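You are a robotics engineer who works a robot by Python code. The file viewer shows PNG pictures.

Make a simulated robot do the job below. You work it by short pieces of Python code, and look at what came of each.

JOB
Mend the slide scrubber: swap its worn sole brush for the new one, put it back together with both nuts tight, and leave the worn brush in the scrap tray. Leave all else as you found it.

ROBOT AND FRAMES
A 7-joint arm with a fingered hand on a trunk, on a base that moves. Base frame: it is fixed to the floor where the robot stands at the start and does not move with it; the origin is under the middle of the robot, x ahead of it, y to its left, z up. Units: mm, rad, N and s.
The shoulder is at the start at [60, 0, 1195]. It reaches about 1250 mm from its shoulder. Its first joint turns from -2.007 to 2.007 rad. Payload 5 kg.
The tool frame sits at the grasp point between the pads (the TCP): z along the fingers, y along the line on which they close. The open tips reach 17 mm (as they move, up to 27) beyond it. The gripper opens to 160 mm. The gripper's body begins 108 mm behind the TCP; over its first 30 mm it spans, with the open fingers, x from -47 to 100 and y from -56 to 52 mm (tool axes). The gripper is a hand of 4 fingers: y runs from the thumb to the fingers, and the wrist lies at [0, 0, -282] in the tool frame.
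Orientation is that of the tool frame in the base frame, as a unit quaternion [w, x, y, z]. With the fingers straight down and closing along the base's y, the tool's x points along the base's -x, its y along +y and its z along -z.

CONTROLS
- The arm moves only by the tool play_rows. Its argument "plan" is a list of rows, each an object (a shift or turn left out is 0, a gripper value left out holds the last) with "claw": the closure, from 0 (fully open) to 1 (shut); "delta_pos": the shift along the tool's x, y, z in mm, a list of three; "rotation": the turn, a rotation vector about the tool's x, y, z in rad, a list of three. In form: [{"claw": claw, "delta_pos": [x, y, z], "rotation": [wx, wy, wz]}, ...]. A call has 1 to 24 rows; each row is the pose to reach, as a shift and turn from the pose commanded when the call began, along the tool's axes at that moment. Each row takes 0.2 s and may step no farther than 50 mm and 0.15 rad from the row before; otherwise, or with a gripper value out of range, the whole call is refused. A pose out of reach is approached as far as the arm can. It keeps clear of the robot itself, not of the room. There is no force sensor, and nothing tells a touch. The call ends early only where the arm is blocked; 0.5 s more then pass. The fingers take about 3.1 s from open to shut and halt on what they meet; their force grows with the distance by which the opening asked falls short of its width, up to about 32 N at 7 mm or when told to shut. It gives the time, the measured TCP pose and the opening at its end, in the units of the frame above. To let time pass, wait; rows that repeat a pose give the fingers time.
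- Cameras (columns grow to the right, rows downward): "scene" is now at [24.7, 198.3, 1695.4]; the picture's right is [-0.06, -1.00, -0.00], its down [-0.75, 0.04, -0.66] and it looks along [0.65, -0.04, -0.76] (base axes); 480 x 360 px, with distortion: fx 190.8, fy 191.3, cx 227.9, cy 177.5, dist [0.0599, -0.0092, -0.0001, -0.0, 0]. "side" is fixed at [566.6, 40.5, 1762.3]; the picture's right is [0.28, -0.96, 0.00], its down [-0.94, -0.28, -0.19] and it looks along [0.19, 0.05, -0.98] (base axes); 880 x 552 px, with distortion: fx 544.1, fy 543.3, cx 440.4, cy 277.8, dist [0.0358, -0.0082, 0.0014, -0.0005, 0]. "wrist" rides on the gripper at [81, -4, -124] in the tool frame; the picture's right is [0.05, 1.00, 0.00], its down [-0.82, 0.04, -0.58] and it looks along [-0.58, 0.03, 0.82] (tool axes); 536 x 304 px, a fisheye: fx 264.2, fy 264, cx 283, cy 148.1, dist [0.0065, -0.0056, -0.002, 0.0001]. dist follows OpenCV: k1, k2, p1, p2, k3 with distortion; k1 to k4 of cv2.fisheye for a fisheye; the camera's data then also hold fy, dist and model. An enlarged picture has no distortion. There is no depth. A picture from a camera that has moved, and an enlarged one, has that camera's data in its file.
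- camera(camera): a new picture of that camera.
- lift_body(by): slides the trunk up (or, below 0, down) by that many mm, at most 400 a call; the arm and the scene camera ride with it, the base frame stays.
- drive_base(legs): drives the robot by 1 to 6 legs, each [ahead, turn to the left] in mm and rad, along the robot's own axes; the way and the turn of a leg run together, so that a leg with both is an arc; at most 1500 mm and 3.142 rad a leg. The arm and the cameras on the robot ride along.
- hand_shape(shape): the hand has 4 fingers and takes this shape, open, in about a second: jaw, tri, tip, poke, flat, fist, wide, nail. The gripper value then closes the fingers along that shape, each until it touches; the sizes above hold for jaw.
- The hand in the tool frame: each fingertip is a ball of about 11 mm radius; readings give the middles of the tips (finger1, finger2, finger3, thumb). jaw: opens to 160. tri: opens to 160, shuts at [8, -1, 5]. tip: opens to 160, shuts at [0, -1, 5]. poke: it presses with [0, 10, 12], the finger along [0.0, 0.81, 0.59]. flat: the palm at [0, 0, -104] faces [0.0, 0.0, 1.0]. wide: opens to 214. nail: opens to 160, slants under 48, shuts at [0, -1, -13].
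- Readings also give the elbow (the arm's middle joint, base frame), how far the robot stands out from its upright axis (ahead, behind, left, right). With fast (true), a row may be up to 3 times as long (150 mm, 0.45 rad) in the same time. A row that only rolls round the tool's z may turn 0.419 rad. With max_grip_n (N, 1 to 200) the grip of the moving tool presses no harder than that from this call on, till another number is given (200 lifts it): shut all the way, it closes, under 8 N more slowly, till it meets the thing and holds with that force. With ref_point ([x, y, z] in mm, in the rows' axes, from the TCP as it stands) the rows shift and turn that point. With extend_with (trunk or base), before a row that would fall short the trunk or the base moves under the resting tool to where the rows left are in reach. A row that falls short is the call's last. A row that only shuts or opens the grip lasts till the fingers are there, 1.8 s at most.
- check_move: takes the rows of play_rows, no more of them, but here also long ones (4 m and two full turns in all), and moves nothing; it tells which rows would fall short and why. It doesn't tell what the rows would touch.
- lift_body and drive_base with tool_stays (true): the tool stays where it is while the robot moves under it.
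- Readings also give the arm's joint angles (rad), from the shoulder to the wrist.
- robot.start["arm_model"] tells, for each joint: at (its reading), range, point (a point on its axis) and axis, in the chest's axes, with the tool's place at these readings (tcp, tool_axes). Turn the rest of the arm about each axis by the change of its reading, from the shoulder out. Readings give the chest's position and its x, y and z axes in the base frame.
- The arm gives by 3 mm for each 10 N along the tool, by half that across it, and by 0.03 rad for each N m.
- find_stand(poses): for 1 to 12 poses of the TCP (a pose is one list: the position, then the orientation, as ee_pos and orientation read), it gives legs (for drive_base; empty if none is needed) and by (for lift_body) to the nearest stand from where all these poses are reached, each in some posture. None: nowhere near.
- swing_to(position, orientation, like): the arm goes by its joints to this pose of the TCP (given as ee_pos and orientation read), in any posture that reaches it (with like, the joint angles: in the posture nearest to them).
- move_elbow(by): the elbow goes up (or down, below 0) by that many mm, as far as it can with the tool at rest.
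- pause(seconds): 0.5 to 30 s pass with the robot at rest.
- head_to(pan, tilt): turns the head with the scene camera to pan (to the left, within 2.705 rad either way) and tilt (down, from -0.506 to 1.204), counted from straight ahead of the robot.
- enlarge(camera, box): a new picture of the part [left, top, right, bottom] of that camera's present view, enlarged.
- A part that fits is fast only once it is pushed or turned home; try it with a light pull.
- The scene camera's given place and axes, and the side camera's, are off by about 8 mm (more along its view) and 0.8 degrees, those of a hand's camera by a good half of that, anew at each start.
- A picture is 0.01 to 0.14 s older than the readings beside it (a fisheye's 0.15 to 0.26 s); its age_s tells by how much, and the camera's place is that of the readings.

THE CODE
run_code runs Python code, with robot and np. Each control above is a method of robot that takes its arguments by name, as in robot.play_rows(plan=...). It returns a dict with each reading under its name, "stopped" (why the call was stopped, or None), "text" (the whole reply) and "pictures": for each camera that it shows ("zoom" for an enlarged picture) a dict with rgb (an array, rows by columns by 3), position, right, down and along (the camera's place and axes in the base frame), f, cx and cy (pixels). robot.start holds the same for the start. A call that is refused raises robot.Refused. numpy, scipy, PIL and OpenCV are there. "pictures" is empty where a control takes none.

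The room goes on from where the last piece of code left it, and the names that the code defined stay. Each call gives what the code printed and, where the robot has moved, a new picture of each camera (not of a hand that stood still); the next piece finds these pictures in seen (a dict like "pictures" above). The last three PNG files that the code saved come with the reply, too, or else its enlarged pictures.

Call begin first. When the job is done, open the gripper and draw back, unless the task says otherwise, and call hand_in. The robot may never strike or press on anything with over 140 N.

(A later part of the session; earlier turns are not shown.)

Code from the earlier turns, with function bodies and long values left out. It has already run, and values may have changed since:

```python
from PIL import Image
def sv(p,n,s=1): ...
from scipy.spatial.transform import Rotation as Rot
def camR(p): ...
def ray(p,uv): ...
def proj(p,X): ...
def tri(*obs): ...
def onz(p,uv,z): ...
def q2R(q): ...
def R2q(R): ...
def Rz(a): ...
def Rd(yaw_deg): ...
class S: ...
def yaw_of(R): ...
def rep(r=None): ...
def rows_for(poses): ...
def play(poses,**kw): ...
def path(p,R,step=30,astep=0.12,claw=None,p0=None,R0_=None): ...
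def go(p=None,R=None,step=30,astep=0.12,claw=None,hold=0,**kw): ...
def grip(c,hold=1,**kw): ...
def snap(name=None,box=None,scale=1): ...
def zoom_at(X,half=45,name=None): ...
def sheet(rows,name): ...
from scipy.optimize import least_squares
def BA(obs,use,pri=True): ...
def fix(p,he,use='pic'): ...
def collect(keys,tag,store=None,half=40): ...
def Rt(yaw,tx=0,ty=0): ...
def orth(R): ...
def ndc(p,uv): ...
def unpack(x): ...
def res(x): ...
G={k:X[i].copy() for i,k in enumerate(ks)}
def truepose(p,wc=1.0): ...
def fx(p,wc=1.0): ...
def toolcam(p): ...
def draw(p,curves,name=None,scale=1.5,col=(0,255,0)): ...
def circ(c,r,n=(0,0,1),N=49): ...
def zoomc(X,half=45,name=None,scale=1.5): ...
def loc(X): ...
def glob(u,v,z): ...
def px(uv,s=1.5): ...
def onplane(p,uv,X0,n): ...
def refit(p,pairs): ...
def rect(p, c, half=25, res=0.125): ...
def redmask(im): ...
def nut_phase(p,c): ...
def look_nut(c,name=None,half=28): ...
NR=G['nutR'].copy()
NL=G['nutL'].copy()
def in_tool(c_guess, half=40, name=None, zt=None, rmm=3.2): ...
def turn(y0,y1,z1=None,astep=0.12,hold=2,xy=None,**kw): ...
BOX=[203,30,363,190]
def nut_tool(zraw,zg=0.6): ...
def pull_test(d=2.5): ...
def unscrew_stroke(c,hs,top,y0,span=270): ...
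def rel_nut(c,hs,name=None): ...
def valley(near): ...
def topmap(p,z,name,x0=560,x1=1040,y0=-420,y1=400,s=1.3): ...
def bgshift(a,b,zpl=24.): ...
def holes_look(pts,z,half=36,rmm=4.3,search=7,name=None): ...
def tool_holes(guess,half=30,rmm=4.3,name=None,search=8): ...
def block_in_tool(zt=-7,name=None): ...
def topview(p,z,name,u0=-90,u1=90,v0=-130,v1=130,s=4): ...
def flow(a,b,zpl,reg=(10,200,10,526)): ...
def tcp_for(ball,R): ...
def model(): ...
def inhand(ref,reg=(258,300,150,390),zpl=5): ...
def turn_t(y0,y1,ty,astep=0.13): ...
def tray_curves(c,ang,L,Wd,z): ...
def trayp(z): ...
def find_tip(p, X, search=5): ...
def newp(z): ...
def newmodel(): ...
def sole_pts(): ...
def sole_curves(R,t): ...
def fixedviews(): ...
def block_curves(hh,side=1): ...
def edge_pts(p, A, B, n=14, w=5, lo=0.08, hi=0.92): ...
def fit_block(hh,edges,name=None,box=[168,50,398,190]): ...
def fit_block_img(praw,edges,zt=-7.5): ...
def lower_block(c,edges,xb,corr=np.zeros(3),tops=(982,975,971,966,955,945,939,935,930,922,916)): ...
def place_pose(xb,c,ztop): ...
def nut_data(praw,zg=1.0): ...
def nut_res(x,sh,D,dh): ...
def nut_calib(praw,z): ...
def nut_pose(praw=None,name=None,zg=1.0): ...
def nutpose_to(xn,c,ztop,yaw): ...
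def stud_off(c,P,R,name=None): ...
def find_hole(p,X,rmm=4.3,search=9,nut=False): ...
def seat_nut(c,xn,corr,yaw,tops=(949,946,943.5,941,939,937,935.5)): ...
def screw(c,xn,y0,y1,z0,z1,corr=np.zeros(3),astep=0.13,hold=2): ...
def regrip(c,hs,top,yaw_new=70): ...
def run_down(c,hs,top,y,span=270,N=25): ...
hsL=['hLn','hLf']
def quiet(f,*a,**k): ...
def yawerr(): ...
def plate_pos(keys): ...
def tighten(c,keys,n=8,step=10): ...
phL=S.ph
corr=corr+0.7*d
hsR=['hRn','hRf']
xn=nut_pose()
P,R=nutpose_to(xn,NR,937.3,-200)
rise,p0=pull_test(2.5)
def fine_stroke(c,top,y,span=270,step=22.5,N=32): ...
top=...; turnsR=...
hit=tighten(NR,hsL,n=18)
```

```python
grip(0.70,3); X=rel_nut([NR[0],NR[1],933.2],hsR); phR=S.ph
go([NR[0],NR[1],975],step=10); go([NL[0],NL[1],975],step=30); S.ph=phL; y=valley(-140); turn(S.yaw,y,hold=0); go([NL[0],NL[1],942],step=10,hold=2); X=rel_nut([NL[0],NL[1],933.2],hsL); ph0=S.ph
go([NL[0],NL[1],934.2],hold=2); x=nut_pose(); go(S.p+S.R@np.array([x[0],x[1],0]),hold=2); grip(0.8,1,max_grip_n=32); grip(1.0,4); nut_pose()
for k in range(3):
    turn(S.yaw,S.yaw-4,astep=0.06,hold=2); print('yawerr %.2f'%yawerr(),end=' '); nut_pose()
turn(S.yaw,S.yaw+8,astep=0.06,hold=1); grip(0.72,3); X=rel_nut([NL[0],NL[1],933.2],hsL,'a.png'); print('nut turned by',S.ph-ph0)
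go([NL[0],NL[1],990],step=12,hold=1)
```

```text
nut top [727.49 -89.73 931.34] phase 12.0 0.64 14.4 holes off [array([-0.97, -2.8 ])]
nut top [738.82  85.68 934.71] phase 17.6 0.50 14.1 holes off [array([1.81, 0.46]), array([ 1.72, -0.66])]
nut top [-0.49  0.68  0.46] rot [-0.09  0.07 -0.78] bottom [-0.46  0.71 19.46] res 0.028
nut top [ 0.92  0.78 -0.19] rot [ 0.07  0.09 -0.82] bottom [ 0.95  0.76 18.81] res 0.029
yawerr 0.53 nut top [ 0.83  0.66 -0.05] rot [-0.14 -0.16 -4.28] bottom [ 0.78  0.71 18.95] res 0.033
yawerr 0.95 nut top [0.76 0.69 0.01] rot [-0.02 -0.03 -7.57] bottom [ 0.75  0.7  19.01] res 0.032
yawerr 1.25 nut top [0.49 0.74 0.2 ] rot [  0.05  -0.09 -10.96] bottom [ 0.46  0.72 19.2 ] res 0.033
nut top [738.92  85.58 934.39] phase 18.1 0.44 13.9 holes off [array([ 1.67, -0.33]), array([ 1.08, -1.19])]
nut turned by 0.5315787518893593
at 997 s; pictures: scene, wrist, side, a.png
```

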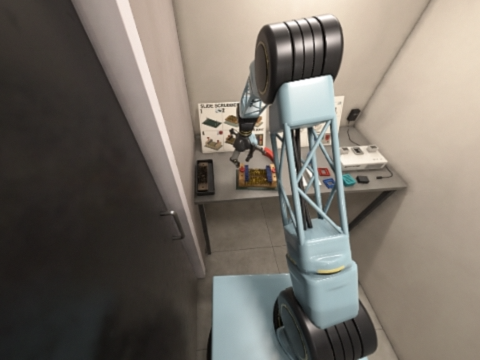

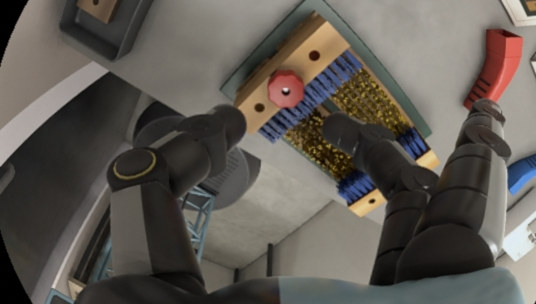

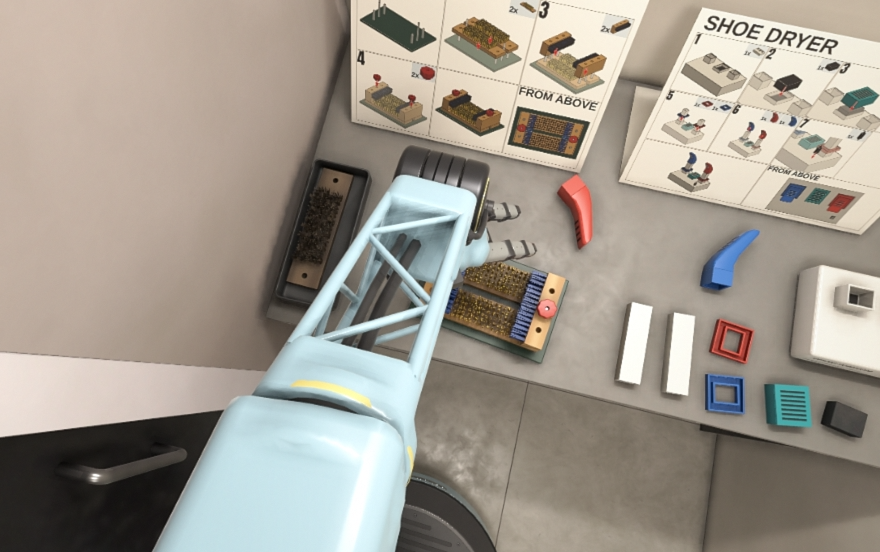

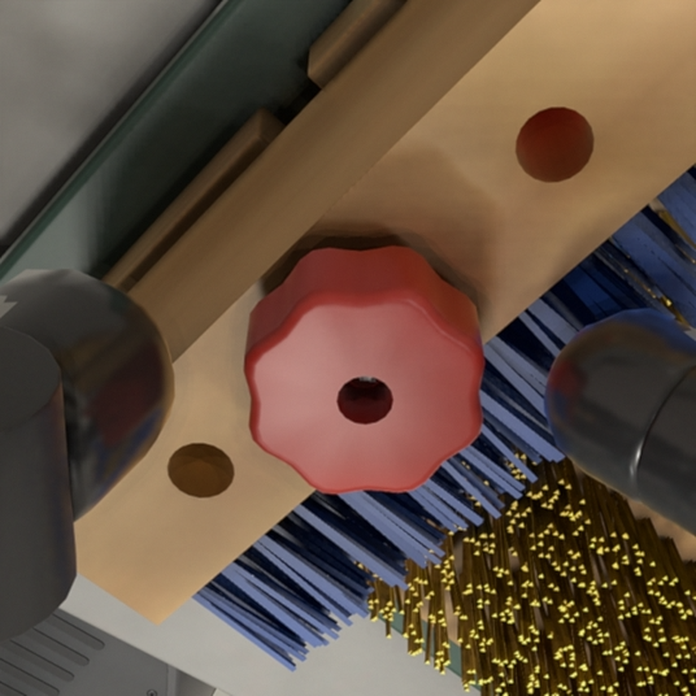

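```python
go([735,0,1020],step=30); robot.hand_shape(shape='jaw'); S.claw=0
fin=[]; keys=['hLn','hRn','hLf','hRf','nutL','nutR']; rows=[]
for i,(p,R) in enumerate([([745,10,1030],Rt(-180)),([730,0,1090],Rt(-90,0,10)),([730,0,1030],Rt(0,0,22)),([670,0,1010],Rt(0,0,-5)),([700,0,1060],Rt(40,0,5))]):
    go(p,R,step=30,astep=0.14,hold=2); S.r=robot.pause(seconds=0.5); rows.append(collect(keys,'f%d'%i,store=fin))
tg=sorted(set(o[3] for o in fin)); cams=[fx(o[1]) for o in fin]; rs_=[ray(c,o[2]) for c,o in zip(cams,fin)]
def rf(x):
    X=x[:18].reshape(6,3); D=x[18:].reshape(-1,6); out=[]
    for (o,d),ob_ in zip(rs_,fin):
        dd=D[tg.index(ob_[3])]; o2=o+dd[:3]; d2=Rot.from_rotvec(dd[3:]/500).apply(d); w=X[keys.index(ob_[0])]-o2; out+=list((w-d2*(w@d2))/0.1)
    return np.r_[out,(D[:,:3]/0.5).ravel(),(D[:,3:]/0.7).ravel()]
s=least_squares(rf,np.r_[np.concatenate([G[k] for k in keys]),np.zeros(6*len(tg))],loss='soft_l1'); Xf=dict(zip(keys,s.x[:18].reshape(6,3)))
for k in keys: print(k,Xf[k],Xf[k]-G[k])
for sd_ in 'LR': print('nut above block',sd_,'now %.2f'%(Xf['nut'+sd_][2]-(Xf['h'+sd_+'n'][2]+Xf['h'+sd_+'f'][2])/2),'start %.2f'%(G['nut'+sd_][2]-(G['h'+sd_+'n'][2]+G['h'+sd_+'f'][2])/2))
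go([640,-120,1060],Rd(0),step=30); go([551.5,-269.7,1043],step=30,hold=2); rep()
r=robot.enlarge(camera='side',box=[390,220,590,380]); sv(r['pictures']['zoom'],'a.png')
r=robot.enlarge(camera='scene',box=[190,140,295,205]); sv(r['pictures']['zoom'],'b.png',2)
now=robot.camera(camera='side')['pictures']['side']['rgb']; df=np.abs(now.astype(int)-robot.start['pictures']['side']['rgb']).max(2); Image.fromarray(np.clip(df*3,0,255).astype(np.uint8)).save('c.png')
```

```text
hLn [706.83  88.35 913.79] [ 0.82  0.65 -0.79]
hRn [693.16 -88.23 913.57] [-1.43 -0.72 -0.96]
hLf [772.69  83.13 913.78] [ 0.93 -0.31 -0.74]
hRf [759.06 -93.29 913.87] [-1.28 -1.42 -0.55]
nutL [739.24  85.33 932.86] [ 0.33 -0.26 -0.48]
nutR [726.73 -90.32 932.62] [-0.7  -0.64 -0.76]
nut above block L now 19.08 start 18.80
nut above block R now 18.90 start 18.90
t 1016.0 pos [549.6, -271.4, 1043.7] err [-1.9 -1.7  0.7] roterr(deg,base) [ 0.23 -0.    0.  ] yaw 0.0 w 159.3 stopped None
   tips [[29.3, 91.1, 5.4], [0.6, 90.3, 5.9], [-29.9, 90.2, 5.5], [-0.8, -92.5, 4.4]] q [0.859, 0.403, 0.419, 2.046, -0.234, 0.74, -1.869]
at 1016 s; pictures: scene, wrist, side, a.png, b.png, c.png
```

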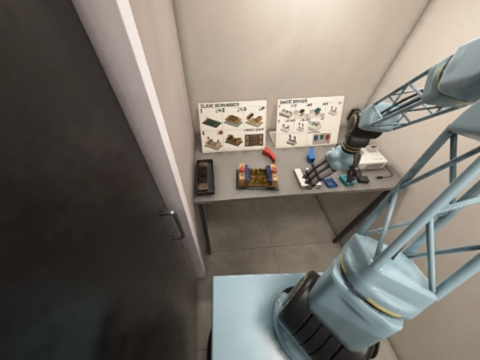

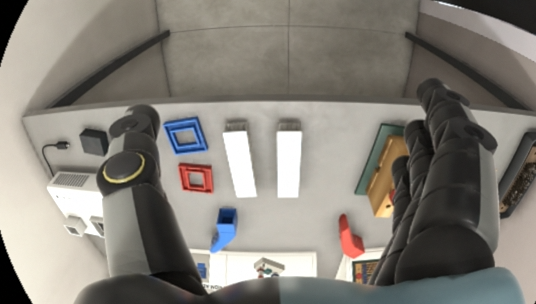

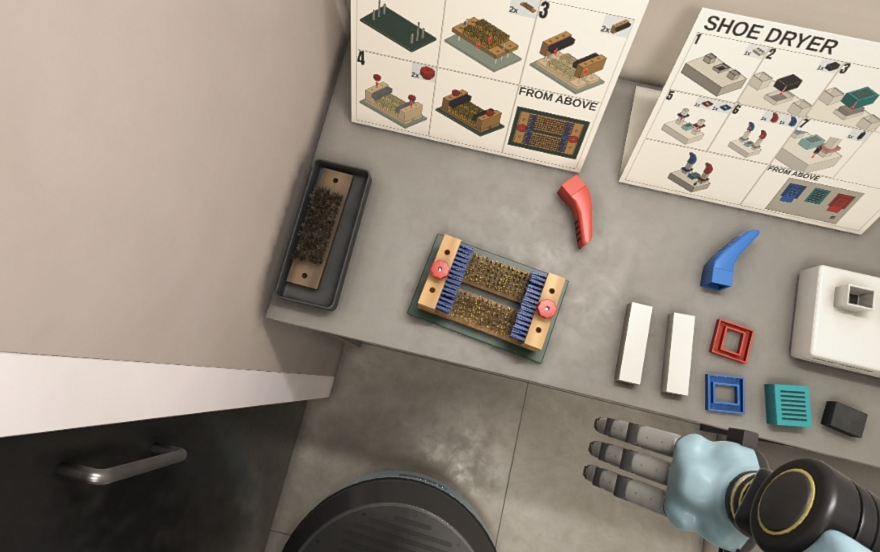

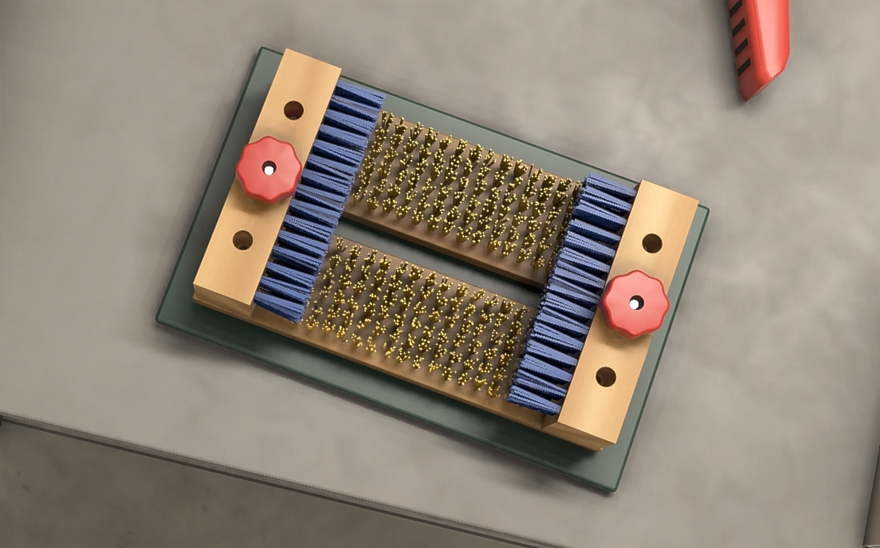

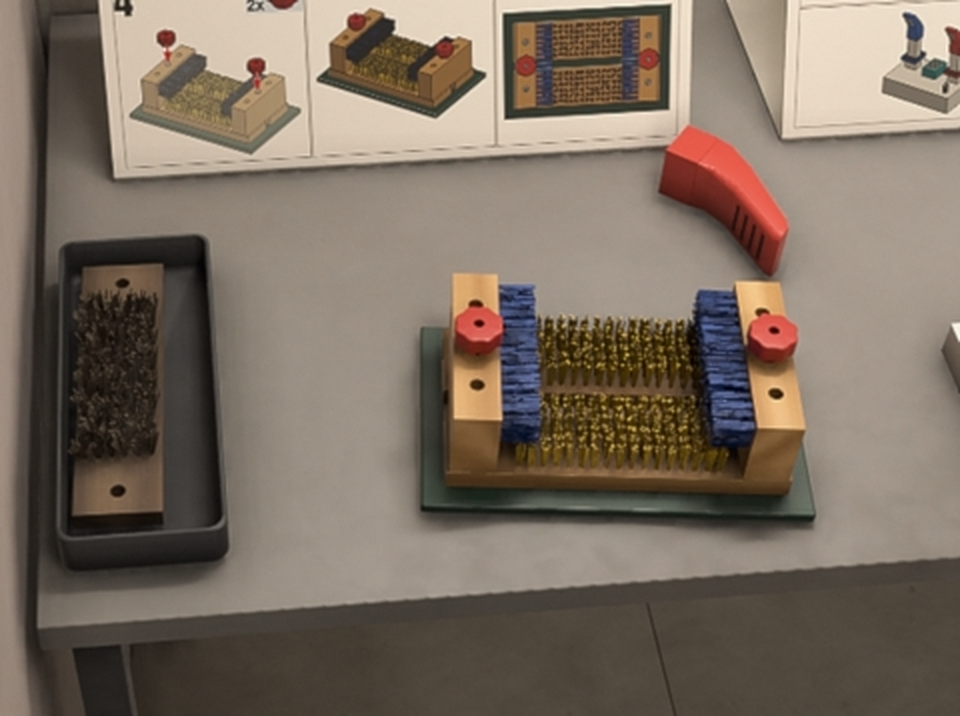

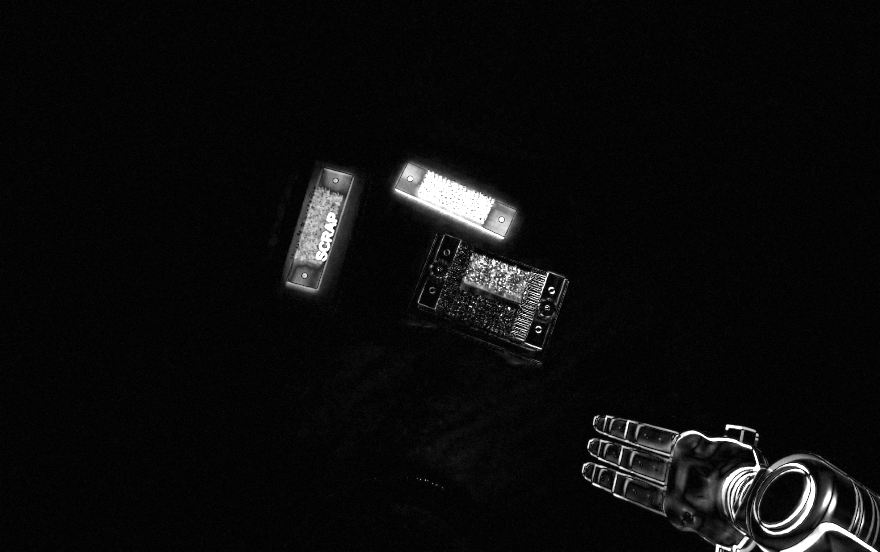

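Request:
hand_in()

```text
Handed in.
```

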